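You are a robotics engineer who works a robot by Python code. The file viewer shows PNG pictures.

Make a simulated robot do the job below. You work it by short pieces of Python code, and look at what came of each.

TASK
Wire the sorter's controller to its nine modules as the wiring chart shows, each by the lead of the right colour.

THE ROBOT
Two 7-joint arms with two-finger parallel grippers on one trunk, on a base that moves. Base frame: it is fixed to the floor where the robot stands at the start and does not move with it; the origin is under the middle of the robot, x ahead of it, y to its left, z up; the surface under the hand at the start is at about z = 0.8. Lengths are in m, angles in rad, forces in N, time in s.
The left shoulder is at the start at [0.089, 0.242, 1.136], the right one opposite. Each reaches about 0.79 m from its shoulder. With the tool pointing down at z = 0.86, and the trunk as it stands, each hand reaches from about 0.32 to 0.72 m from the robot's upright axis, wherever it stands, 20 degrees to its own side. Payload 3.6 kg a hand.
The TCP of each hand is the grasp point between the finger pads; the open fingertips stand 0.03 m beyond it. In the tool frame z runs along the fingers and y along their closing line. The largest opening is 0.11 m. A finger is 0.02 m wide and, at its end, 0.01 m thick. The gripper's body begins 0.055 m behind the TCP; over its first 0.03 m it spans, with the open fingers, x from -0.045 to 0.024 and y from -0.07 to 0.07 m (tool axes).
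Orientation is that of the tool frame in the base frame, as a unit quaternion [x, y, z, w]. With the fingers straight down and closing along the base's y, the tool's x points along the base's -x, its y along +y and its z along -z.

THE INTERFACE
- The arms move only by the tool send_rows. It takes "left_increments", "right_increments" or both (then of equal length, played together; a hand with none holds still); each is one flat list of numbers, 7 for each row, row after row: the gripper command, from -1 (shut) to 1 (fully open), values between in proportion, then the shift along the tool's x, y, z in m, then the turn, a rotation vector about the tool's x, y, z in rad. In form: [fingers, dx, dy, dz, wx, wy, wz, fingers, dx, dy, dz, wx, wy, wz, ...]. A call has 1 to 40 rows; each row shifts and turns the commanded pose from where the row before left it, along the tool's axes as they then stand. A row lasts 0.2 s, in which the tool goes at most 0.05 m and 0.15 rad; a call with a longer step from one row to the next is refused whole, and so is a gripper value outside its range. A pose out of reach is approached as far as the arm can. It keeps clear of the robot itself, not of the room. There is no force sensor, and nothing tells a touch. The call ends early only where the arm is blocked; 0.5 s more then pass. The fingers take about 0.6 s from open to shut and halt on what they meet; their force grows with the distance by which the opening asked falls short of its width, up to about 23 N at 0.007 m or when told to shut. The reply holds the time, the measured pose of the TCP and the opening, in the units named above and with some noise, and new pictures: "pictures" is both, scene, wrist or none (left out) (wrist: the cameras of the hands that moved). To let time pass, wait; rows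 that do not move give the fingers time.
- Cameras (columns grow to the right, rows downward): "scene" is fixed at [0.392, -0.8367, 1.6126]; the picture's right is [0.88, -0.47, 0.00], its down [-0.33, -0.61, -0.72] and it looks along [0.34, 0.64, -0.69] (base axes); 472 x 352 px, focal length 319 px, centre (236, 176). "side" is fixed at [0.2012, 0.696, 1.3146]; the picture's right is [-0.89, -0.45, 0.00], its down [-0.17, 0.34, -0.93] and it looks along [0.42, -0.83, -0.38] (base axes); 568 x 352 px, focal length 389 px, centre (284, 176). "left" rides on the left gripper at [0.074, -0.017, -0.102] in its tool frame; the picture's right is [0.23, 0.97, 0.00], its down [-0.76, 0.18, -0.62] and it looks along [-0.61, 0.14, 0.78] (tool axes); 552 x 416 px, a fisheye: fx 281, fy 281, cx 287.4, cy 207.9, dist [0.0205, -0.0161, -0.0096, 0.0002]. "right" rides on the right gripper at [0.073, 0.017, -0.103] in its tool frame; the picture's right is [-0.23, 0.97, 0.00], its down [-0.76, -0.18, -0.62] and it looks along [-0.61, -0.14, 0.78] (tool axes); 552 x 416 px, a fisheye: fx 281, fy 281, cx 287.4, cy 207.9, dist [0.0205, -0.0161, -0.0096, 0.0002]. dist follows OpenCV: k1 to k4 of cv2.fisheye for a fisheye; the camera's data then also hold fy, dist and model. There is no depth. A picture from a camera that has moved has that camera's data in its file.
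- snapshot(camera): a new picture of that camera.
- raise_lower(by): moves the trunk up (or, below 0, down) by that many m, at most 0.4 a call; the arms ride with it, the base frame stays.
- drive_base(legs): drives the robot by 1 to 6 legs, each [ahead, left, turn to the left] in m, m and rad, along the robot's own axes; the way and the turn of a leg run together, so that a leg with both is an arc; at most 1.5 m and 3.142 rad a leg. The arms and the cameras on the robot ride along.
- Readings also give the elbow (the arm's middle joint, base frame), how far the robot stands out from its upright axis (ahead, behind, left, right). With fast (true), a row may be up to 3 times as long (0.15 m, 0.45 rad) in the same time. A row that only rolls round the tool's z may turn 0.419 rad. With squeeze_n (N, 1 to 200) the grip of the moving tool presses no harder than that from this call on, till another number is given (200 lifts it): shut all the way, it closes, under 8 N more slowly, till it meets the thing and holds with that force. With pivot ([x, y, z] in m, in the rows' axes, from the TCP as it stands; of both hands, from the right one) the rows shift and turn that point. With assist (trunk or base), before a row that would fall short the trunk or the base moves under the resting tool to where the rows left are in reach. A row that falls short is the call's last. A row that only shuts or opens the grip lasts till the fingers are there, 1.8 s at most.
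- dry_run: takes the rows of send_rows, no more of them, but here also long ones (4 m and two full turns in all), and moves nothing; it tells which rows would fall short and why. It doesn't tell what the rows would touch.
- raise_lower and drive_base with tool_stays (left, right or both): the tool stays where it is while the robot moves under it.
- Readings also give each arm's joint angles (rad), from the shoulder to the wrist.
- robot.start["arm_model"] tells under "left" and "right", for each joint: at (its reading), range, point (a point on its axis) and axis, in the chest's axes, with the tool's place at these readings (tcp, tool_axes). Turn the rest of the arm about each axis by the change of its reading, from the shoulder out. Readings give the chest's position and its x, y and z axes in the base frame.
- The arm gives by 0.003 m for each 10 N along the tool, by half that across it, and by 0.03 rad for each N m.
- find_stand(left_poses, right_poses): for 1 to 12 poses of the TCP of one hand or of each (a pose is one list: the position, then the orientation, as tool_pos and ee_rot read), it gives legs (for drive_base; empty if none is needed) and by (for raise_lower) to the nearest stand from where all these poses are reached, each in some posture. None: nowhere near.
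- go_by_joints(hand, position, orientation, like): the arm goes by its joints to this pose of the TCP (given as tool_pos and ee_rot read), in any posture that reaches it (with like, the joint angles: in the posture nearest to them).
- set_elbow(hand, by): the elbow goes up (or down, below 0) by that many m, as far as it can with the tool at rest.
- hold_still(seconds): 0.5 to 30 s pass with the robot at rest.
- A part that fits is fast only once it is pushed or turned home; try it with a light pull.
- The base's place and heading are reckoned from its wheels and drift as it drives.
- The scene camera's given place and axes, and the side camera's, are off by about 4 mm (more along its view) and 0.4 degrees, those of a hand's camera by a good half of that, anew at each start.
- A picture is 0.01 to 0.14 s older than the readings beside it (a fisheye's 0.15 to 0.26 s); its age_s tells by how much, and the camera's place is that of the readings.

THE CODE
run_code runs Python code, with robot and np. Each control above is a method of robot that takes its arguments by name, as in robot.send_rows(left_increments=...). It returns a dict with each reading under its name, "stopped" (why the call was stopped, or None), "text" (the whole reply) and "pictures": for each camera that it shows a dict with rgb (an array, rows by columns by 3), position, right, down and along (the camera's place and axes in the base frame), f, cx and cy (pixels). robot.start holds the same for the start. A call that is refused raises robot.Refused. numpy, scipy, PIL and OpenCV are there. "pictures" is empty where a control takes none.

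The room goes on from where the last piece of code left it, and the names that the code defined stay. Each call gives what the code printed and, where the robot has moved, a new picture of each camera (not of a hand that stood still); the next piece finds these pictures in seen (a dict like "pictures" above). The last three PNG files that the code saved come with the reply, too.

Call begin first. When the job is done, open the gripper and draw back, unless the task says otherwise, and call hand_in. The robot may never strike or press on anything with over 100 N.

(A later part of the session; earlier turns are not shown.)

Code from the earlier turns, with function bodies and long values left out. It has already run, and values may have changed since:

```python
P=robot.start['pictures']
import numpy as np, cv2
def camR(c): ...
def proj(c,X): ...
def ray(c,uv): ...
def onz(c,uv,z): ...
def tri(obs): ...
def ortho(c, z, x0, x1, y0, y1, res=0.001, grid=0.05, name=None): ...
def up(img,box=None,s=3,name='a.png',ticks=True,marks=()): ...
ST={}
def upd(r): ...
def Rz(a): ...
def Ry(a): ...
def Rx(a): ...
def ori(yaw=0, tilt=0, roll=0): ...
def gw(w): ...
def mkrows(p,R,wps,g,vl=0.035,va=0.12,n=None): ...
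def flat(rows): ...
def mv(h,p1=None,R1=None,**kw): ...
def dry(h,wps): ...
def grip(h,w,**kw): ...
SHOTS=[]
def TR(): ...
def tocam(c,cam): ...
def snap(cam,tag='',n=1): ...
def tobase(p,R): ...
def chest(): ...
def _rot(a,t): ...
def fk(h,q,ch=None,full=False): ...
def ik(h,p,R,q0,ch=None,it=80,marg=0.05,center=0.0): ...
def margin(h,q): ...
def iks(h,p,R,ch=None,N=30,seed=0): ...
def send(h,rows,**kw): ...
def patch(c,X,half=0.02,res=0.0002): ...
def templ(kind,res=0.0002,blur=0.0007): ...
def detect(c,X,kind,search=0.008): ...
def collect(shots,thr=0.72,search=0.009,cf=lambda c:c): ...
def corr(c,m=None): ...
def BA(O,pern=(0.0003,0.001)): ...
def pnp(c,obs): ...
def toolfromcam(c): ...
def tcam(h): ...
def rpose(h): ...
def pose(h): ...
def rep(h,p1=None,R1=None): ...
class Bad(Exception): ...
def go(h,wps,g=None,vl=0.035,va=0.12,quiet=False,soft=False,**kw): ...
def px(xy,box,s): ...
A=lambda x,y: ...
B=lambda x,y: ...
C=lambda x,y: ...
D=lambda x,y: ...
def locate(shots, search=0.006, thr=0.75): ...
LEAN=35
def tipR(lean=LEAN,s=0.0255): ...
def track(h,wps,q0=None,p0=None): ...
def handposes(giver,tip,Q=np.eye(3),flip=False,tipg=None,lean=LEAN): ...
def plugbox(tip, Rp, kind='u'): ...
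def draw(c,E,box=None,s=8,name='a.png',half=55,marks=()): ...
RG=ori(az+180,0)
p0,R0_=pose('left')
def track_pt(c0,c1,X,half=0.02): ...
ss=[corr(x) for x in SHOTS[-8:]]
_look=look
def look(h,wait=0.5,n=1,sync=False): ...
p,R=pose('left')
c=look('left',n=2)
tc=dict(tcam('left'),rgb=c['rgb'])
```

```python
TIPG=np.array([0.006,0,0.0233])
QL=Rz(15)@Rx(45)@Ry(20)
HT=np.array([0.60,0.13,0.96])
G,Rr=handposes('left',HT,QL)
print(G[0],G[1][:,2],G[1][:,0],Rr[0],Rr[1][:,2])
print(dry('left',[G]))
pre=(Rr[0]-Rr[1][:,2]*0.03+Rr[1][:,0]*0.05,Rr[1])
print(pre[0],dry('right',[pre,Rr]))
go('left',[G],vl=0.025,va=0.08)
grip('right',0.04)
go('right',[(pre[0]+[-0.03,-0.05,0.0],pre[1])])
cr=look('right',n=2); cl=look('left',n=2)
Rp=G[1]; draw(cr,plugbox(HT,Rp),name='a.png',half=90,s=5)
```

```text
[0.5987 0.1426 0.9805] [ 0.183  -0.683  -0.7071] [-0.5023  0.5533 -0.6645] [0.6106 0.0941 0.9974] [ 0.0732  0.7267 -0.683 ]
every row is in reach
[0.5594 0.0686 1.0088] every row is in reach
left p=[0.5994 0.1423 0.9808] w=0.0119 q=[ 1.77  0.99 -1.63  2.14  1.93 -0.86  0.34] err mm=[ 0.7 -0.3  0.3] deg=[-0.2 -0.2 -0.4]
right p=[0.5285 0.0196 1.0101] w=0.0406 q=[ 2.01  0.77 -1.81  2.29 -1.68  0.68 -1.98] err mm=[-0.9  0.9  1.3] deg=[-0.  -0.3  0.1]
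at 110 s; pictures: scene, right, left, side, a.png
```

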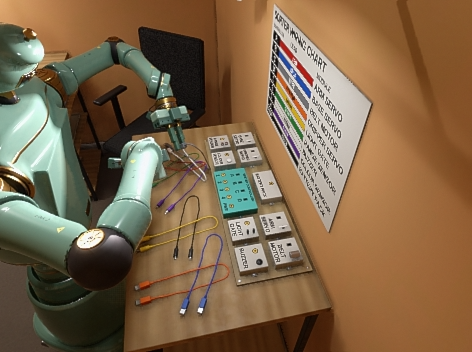

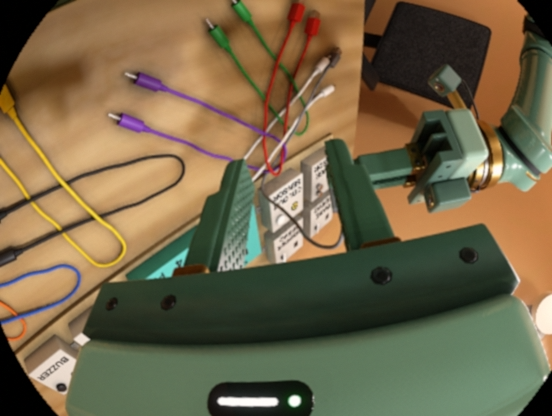

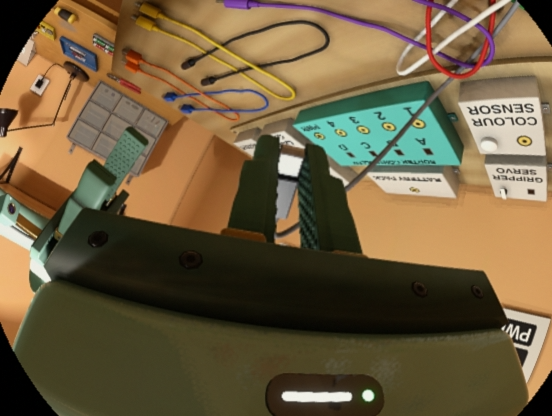

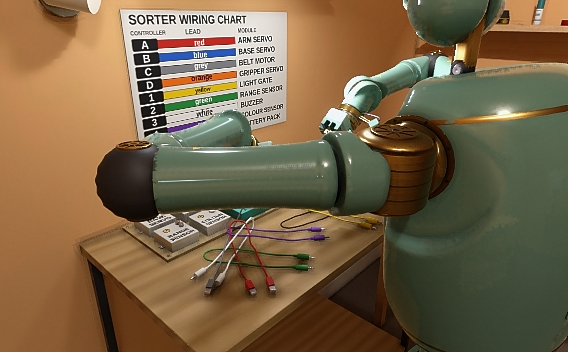

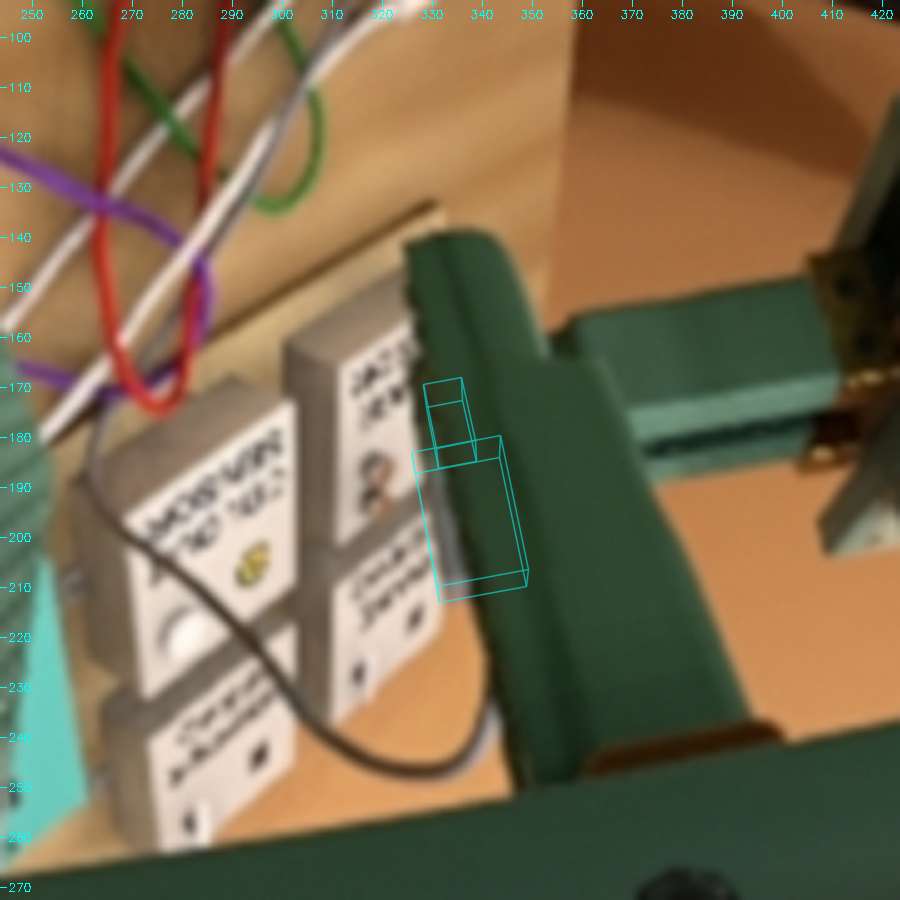

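```python
go('right',[pre])
cr=look('right',n=2)
draw(cr,plugbox(HT,Rp),name='a.png',half=70,s=6)
up(cl,(380,0,552,130),7,'b.png')
sd_=look('side',n=3); up(sd_,(150,200,330,320),7,'c.png')
```

```text
right p=[0.5589 0.0666 1.009 ] w=0.0406 q=[ 1.98  0.59 -1.78  2.11 -1.67  0.68 -1.96] err mm=[-0.5 -2.   0.2] deg=[-0.  -0.3  0.1]
at 112 s; pictures: scene, right, side, a.png, b.png, c.png
```

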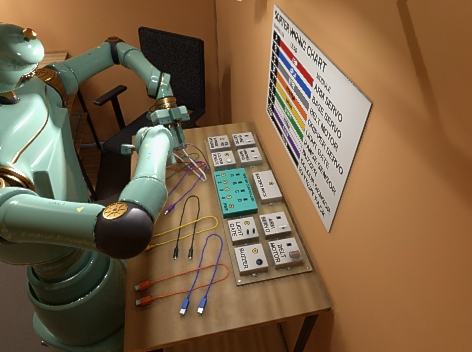

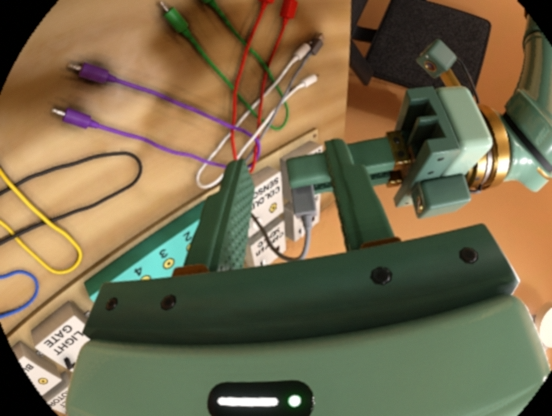

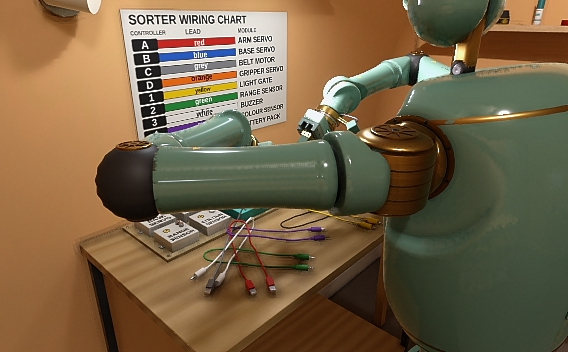

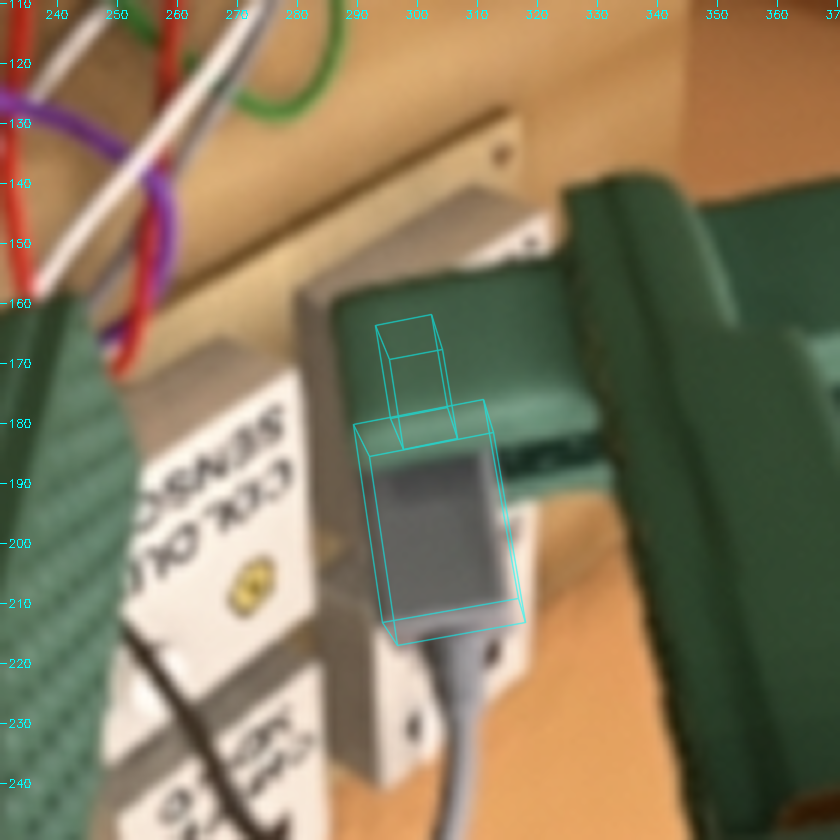

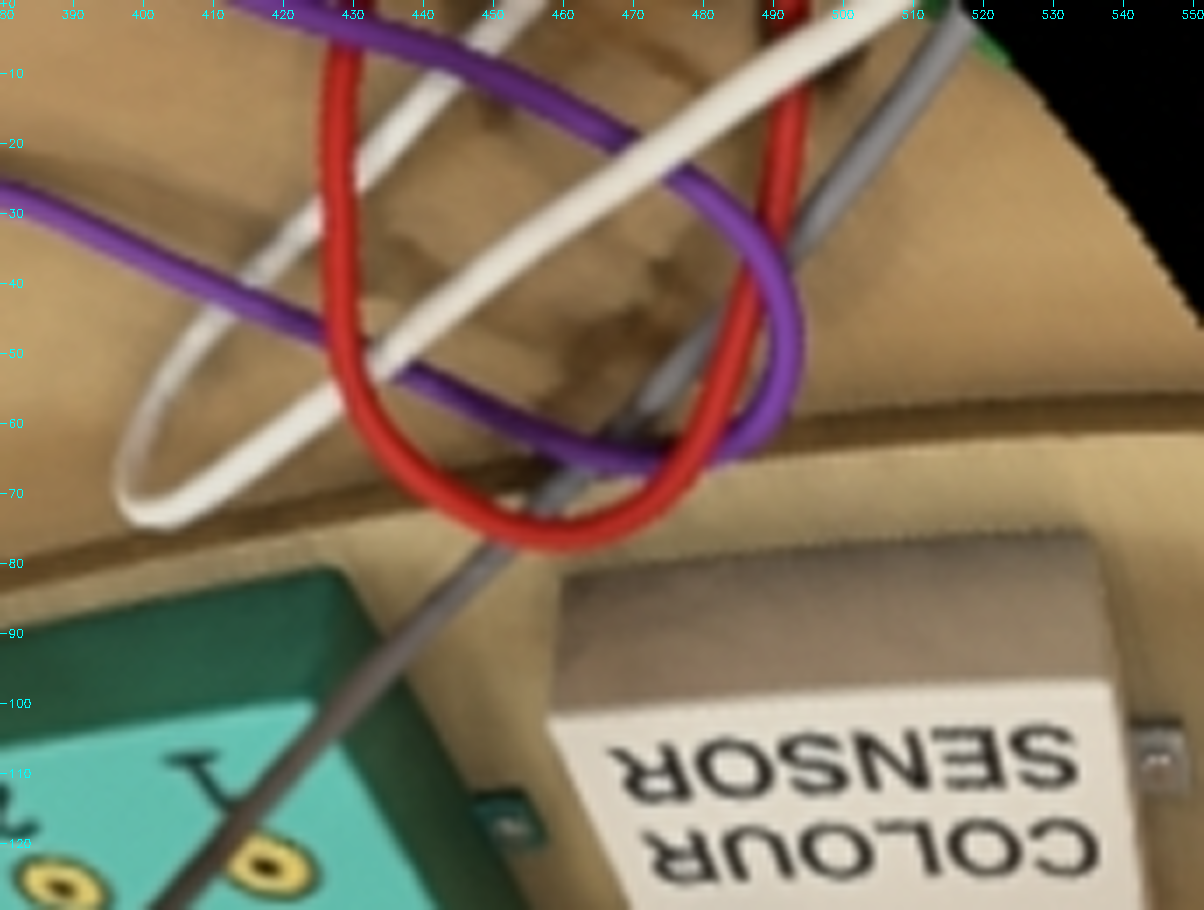

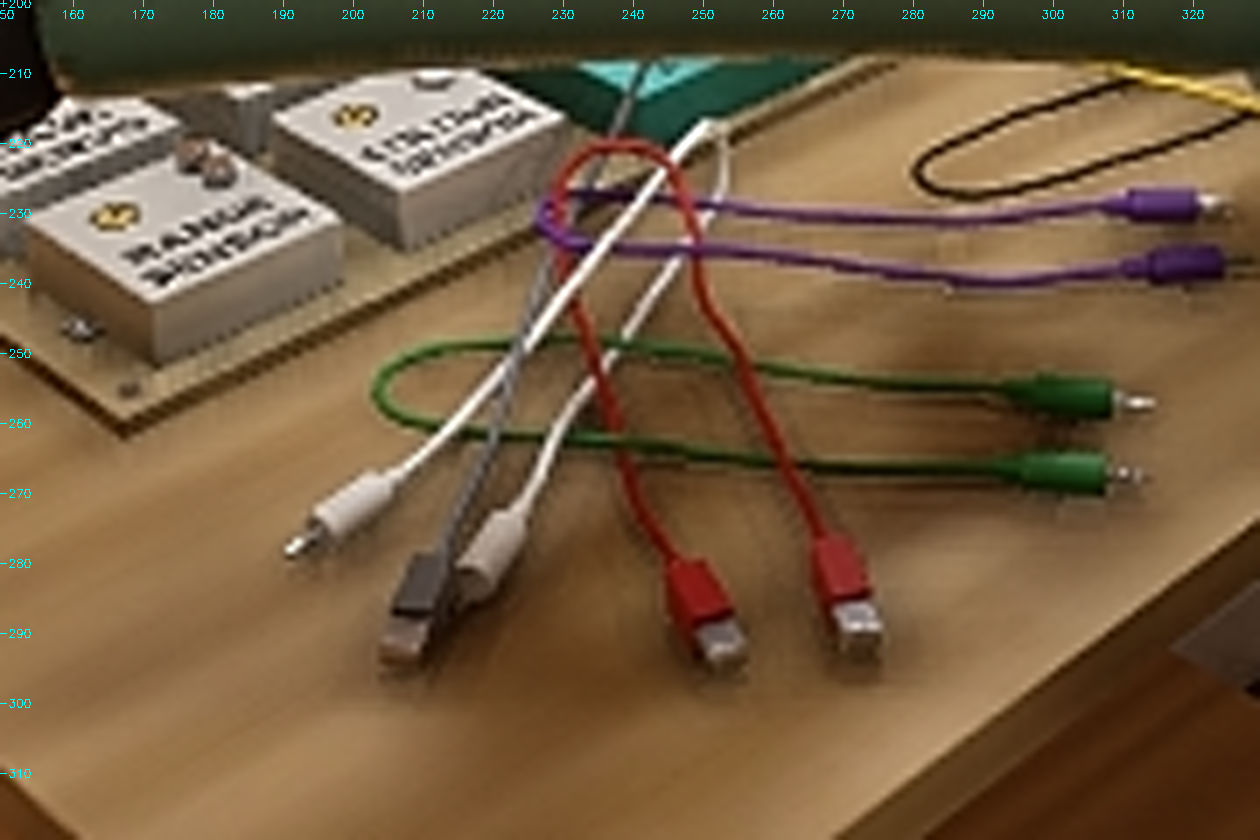

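```python
a_=Rp[:,0]; lat=Rr[1]@np.array([np.cos(np.radians(LEAN)),0,-np.sin(np.radians(LEAN))])
grip('right',0.034)
go('right',[(Rr[0]+0.04*lat-0.006*a_,Rr[1]),(Rr[0]+0.008*lat-0.003*a_,Rr[1]),Rr],vl=0.012)
cr=look('right',n=2); cl=look('left',n=2)
draw(cr,plugbox(HT,Rp),name='a.png',half=70,s=6)
draw(cl,plugbox(HT,Rp),name='b.png',half=90,s=5)
d=np.abs(sd_['rgb'].astype(int)-P['side']['rgb'].astype(int)).sum(2); up(np.clip(d*2,0,255).astype(np.uint8),(150,200,330,320),5,'c.png')
```

```text
right p=[0.6096 0.0944 0.9972] w=0.0345 q=[ 1.91  0.47 -1.74  1.87 -1.56  0.72 -2.17] err mm=[-1.   0.3 -0.2] deg=[ 0.1 -0.   0.2]
at 115 s; pictures: scene, right, side, a.png, b.png, c.png
```

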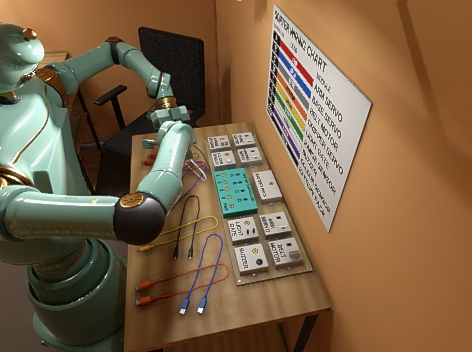

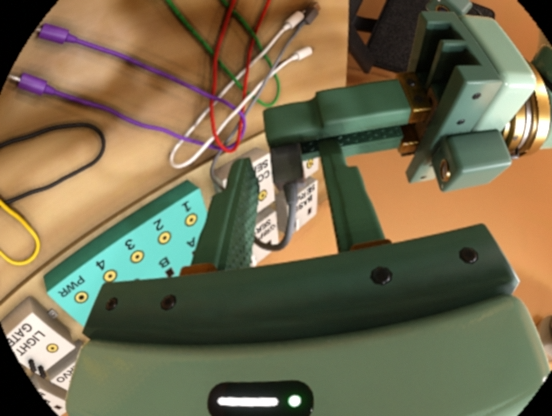

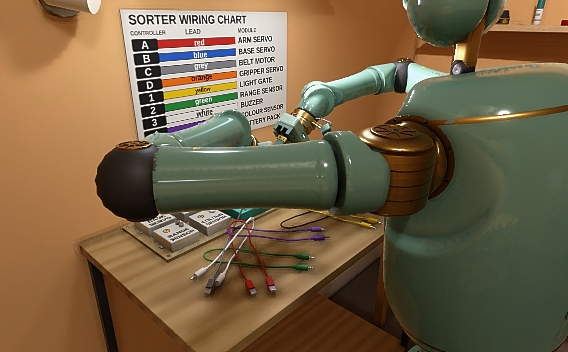

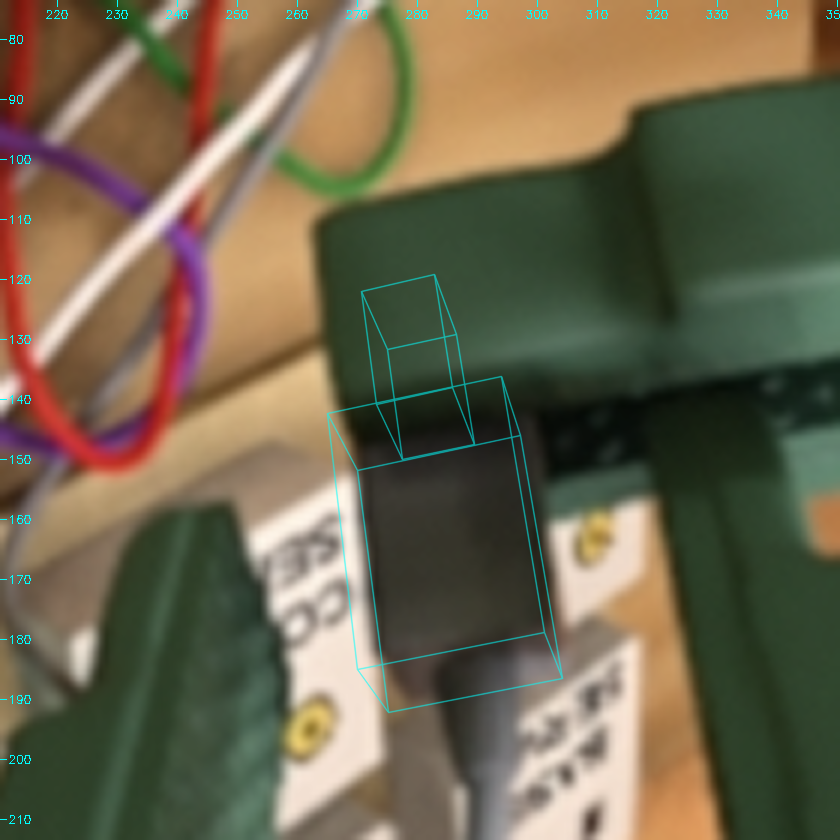

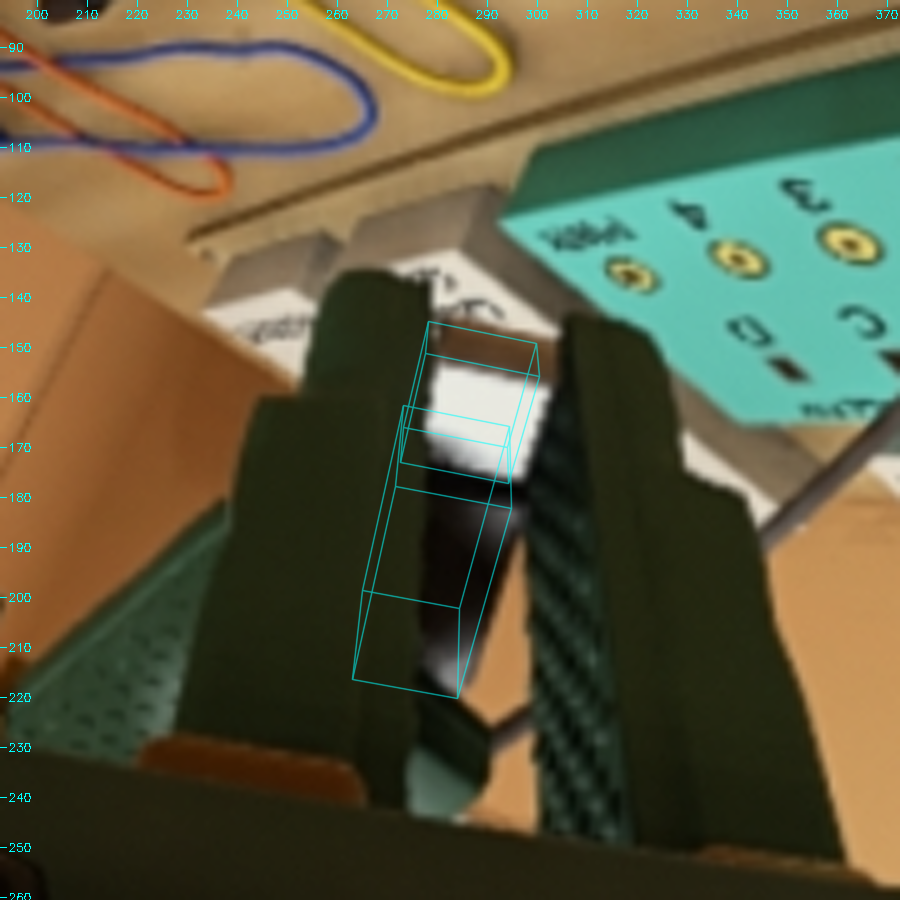

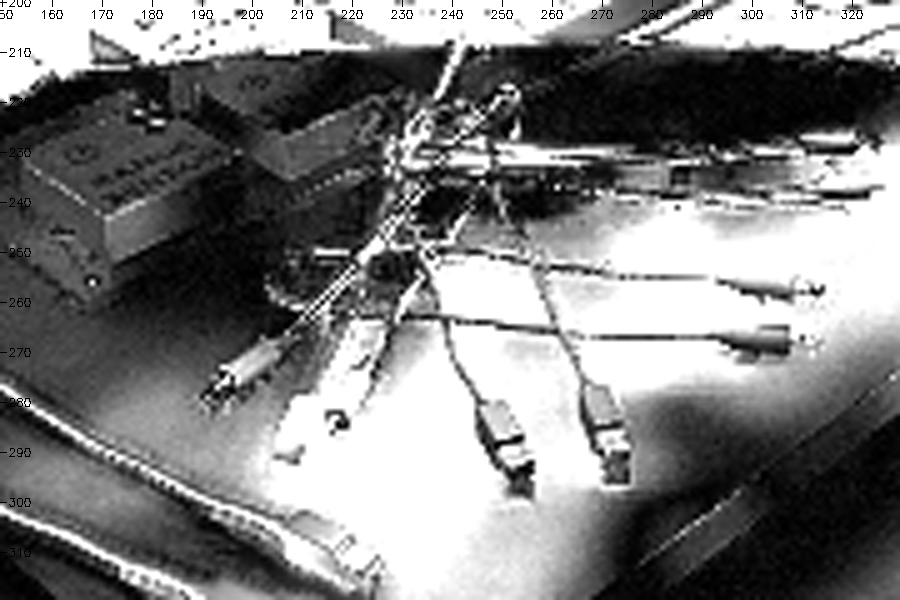

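```python
grip('right',0); print(ST['right_width'])
cr0=look('right')
grip('left',0.03)
p,R=pose('left'); go('left',[(p+0.012*Rp[:,0],R),(p+0.012*Rp[:,0]-0.05*R[:,2],R)],vl=0.015)
cr=look('right',n=2); cl=look('left',n=2); print(ST['right_width'])
draw(cr,plugbox(HT,Rp),name='a.png',half=55,s=8)
draw(cl,plugbox(HT,Rp),name='b.png',half=55,s=8)
```

```text
0.0149
left p=[0.5844 0.1824 1.0075] w=0.0302 q=[ 1.84  1.13 -1.61  2.2   2.1  -0.94  0.25] err mm=[ 0.8 -1.  -0.3] deg=[-0.4  0.  -0.5]
0.0149
at 119 s; pictures: scene, right, left, side, a.png, b.png
```

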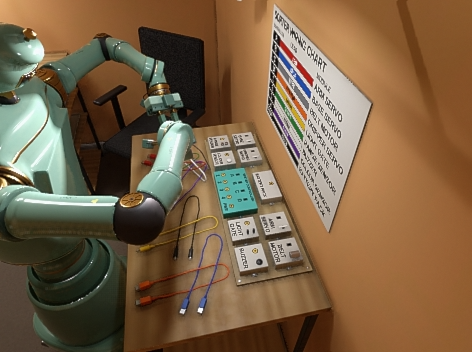

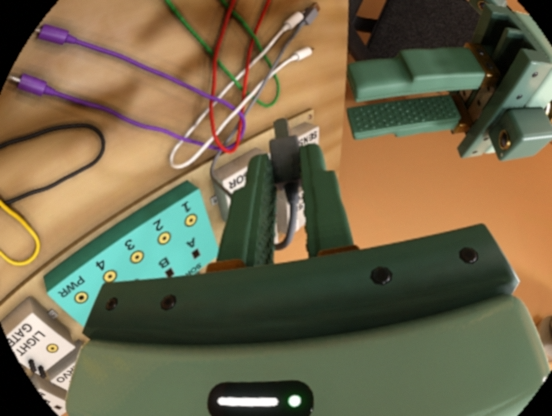

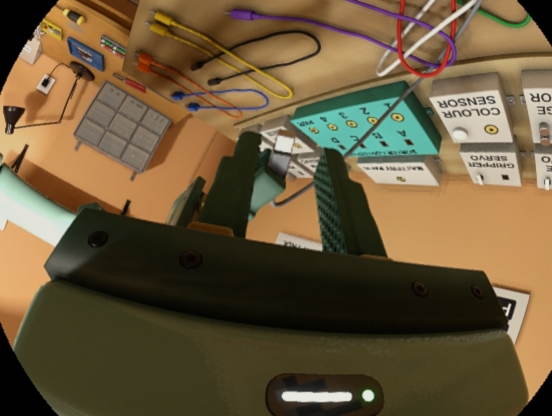

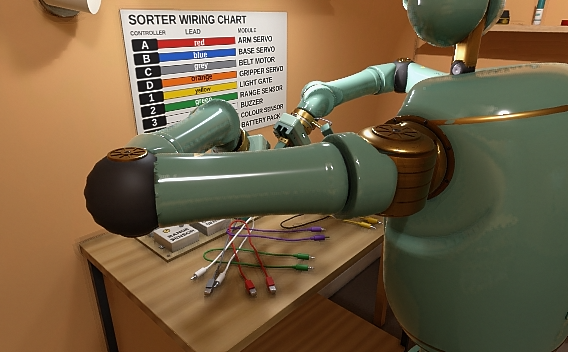

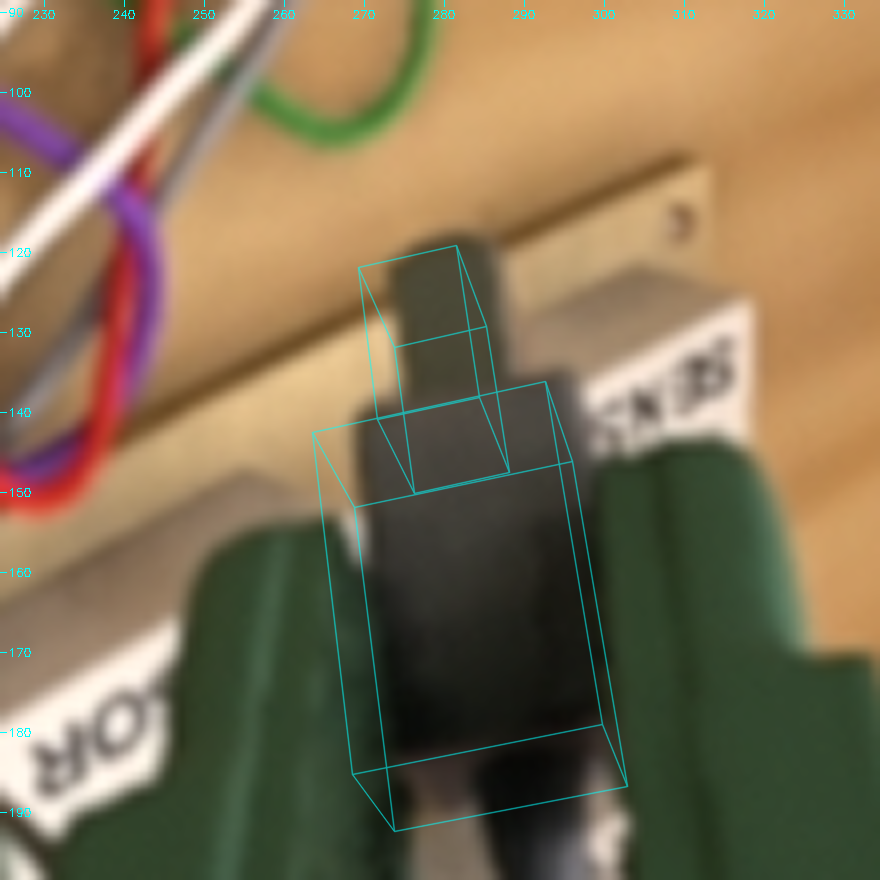

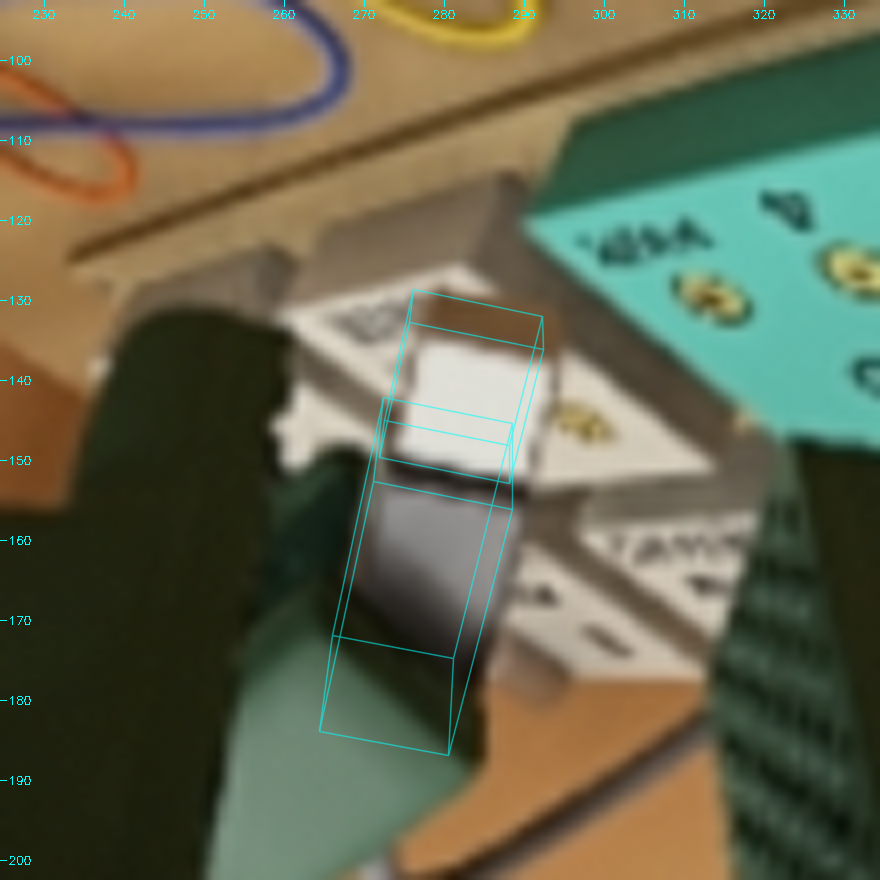

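```python
ZT=0.800
def plugview(c,X,z,half=0.035,res=0.0001,name='a.png'):
    x0,y0=np.round(X[0],2),np.round(X[1],2)
    return ortho(c,z,x0-half-0.005,x0+half+0.005,y0-half-0.005,y0+half+0.005,res,grid=0.01,name=name)
go('left',[([0.56,0.30,1.0],ori(-10,10)),([0.535,0.335,0.90],ori(-25,-10))])
c=look('left',n=2); plugview(c,[0.54,0.33],0.815,0.045); up(c,(150,20,450,240),4,'b.png')
```

```text
left p=[0.5345 0.3338 0.8979] w=0.0302 q=[ 1.97  1.08 -1.98  2.11  2.18 -1.77  1.11] err mm=[-0.5 -1.2 -2.1] deg=[-0.2  0.3 -0.2]
at 123 s; pictures: scene, left, side, a.png, b.png
```

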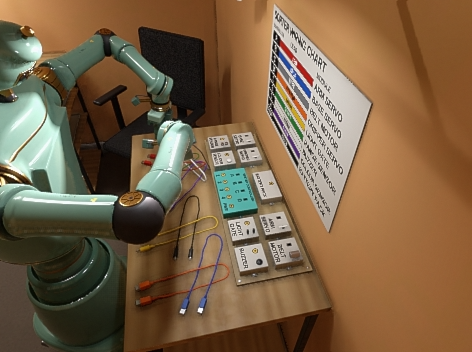

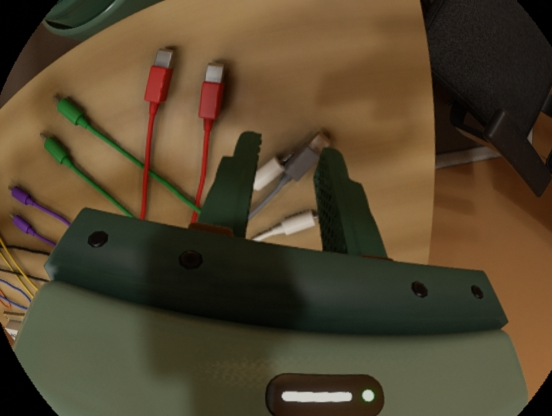

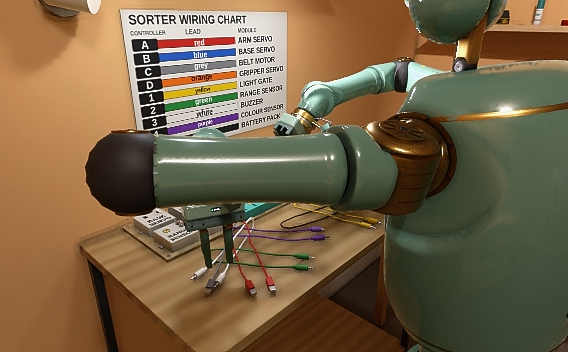

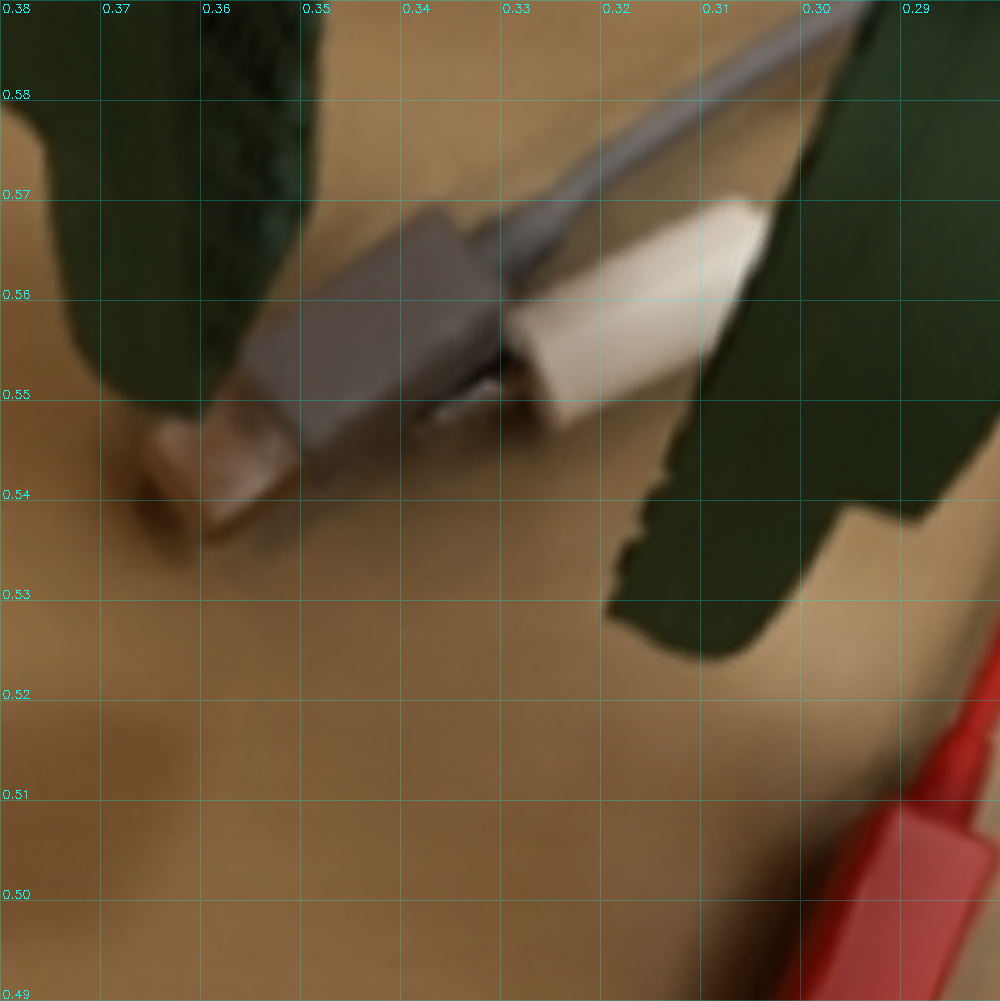

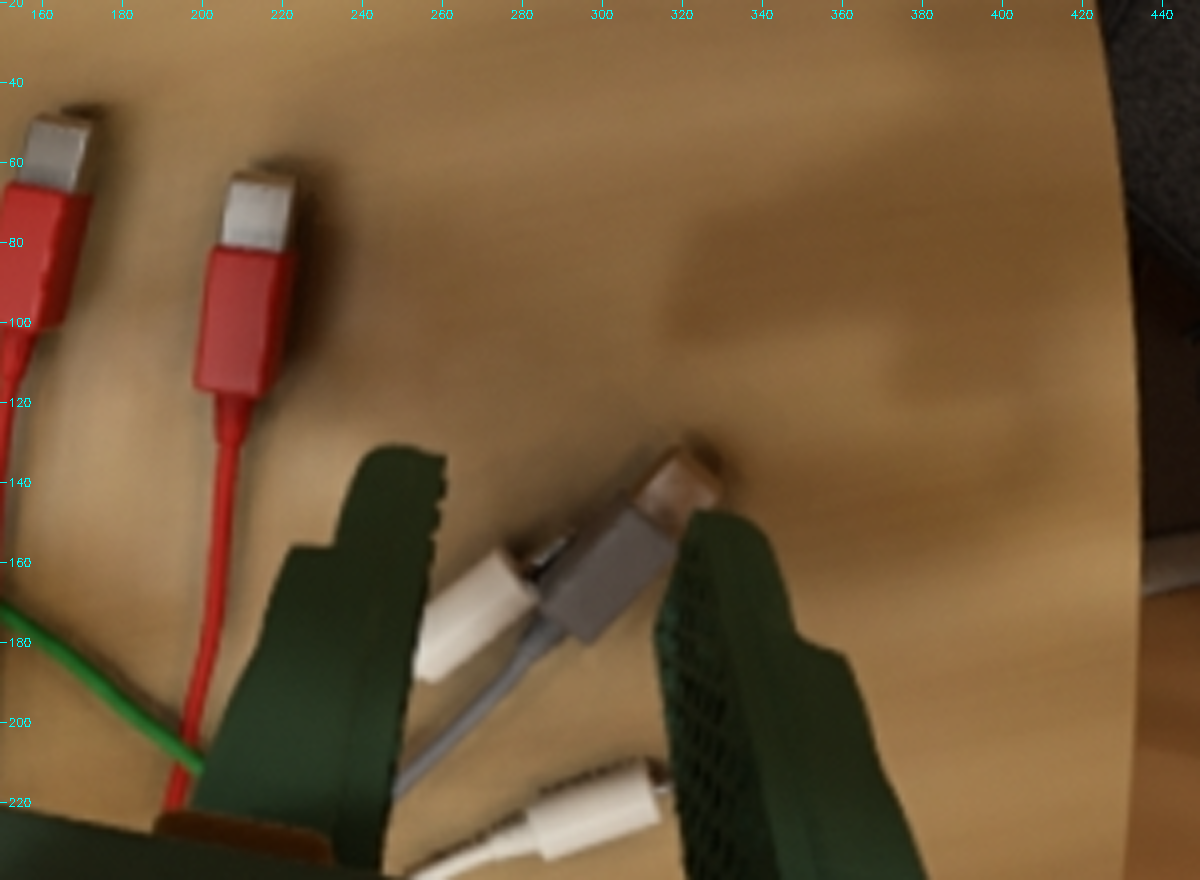

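```python
lib8=r'''
GY={'left':0.0012,'right':0.0008}
def plugbox(tip,Rp,kind='u'):
    E=[]
    def box(s0,s1,w,t):
        P_=[tip+Rp@np.array([-s,a*w/2,b*t/2]) for s in(s0,s1) for a,b in((1,1),(1,-1),(-1,-1),(-1,1))]
        for i in range(4): E.extend([(P_[i],P_[(i+1)%4]),(P_[4+i],P_[4+(i+1)%4]),(P_[i],P_[4+i])])
    box(0,0.012,0.011,0.007); box(0.012,0.0365,0.012,0.015)
    return E
def tview(c):
    return dict(tcam(c['cam']),rgb=c['rgb'])
def cview(c):
    # camera posed by the commanded tool pose instead of the noisy reading
    h=c['cam']; p,R=pose(h); t=tcam(h); d=dict(c); d['position']=p+R@t['position']
    for k in('right','down','along'): d[k]=R@t[k]
    d['corr']=True; return d
def usb_from(front,rear):
    f=np.array(front,float); r=np.array(rear,float); a=(f-r)/np.linalg.norm(f-r); m=(f+r)/2
    return np.r_[m+a*0.02425,ZT+0.0075],np.degrees(np.arctan2(a[1],a[0]))
def gpose(h,tip,az,flip=False):
    Rp=ori(az+180,0); RG=Rp@Rz(180) if flip else Rp
    tg=np.array([-0.006 if flip else 0.006,GY[h],0.0237])
    return tip-RG@tg,RG,Rp,tg
'''
open('lib8.py','w').write(lib8); exec(lib8)
tip,az=usb_from((0.550,0.353),(0.5645,0.333)); print(tip,az)
p,RG,Rp2,tg=gpose('left',tip,az)
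grip('left',0.026)
mv('left',p+[0,0,0.025],RG); c=cview(look('left',n=2)); draw(c,plugbox(tip,Rp2),name='a.png')
draw(tview(cr),plugbox(tipR()+[0,GY['right'],0],Rr[1].T@Rp),name='b.png')
```

```text
[0.543  0.3626 0.8075] 125.94211187138232
left p=[0.5472 0.3574 0.8545] w=0.0259 q=[ 1.76  1.21 -1.89  2.12  1.86 -1.55  0.45] err mm=[ 1.6  0.3 -1.7] deg=[-0.  -0.1 -0.1]
at 126 s; pictures: scene, left, side, a.png, b.png
```

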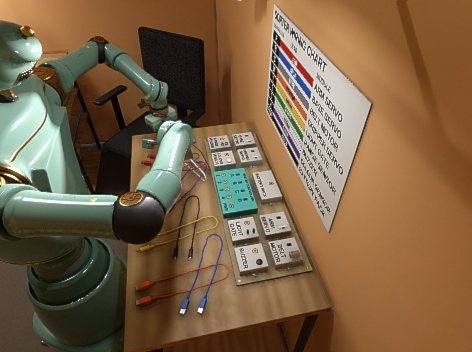

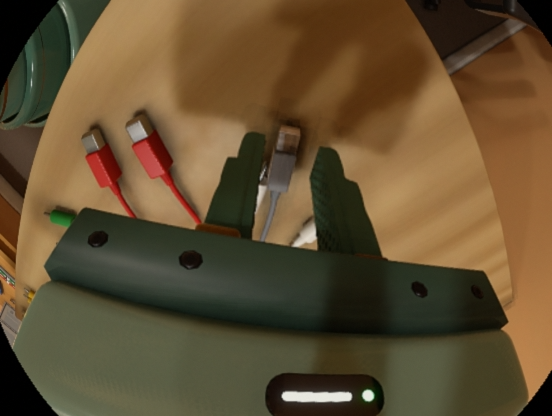

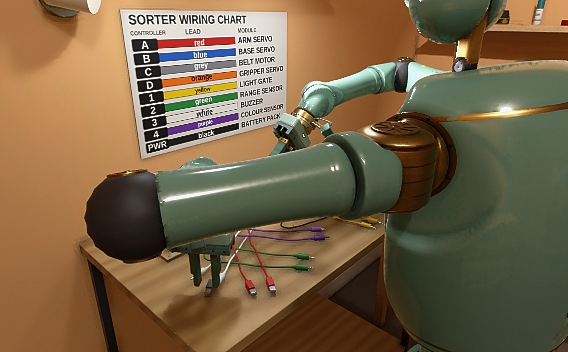

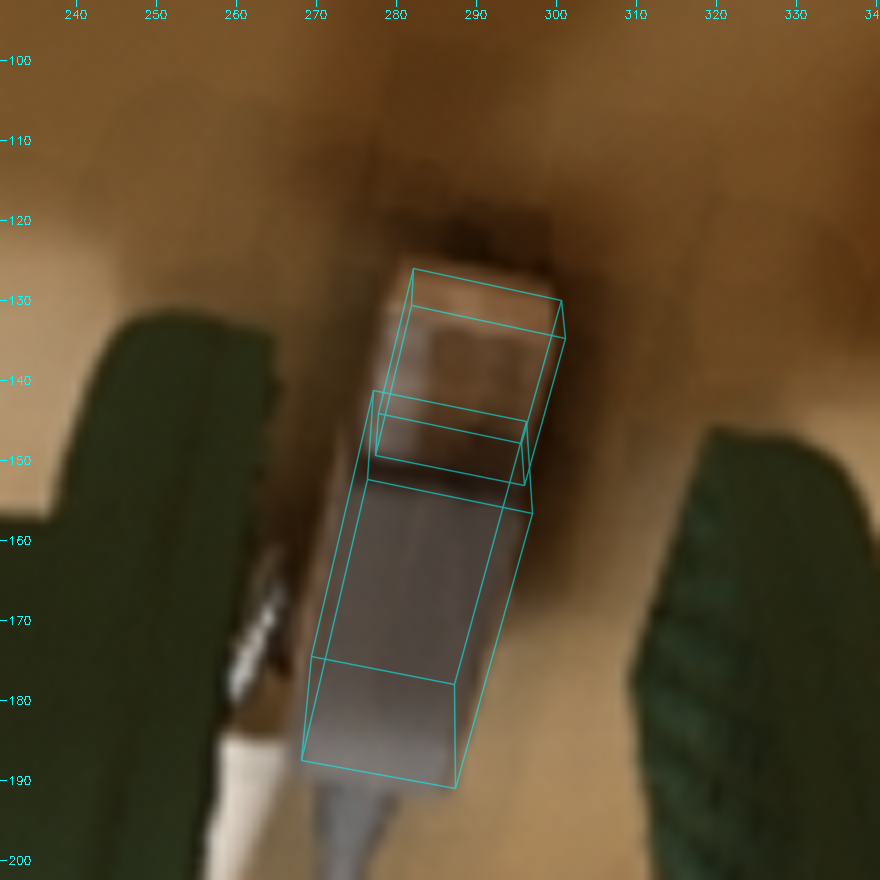

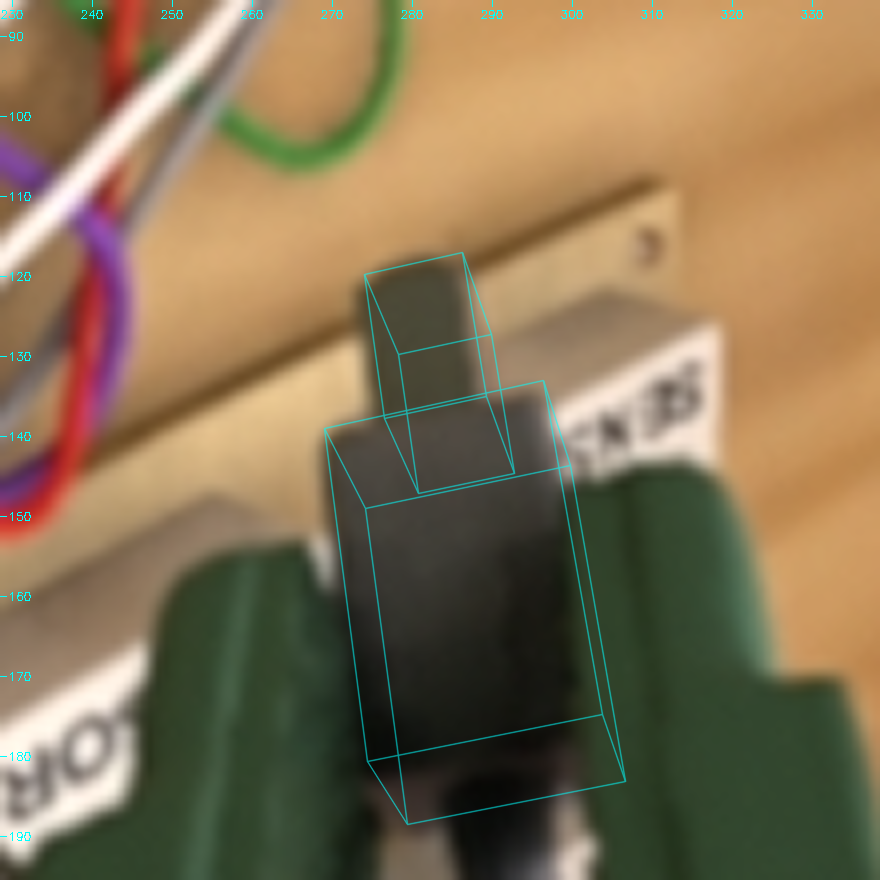

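```python
GY['right']=0.0004
p=p-RG[:,1]*0.0008
mv('left',p,RG,vl=0.01); grip('left',0); print(ST['left_width'])
go('left',[(p+[0,0,0.03],RG),([0.66,0.35,0.92],ori(-60,0)),([0.70,0.32,0.96],ori(-60,10))],vl=0.02)
c=look('left'); draw(tview(c),plugbox(tg,np.eye(3)),name='a.png'); cr=look('right'); up(cr,(100,0,500,280),3,'b.png')
```

```text
left p=[0.5464 0.3558 0.8287] w=0.0259 q=[ 1.7   1.19 -1.9   2.1   1.78 -1.48  0.43] err mm=[ 1.4 -0.8 -2.5] deg=[-0.1  0.  -0.1]
0.0123
left p=[0.7005 0.3194 0.9588] w=0.0123 q=[ 1.89  0.9  -1.71  1.58  2.2  -1.63  0.11] err mm=[ 0.5 -0.6 -1.2] deg=[ 0.  -0.2 -0.2]
at 131 s; pictures: scene, left, side, a.png, b.png
```

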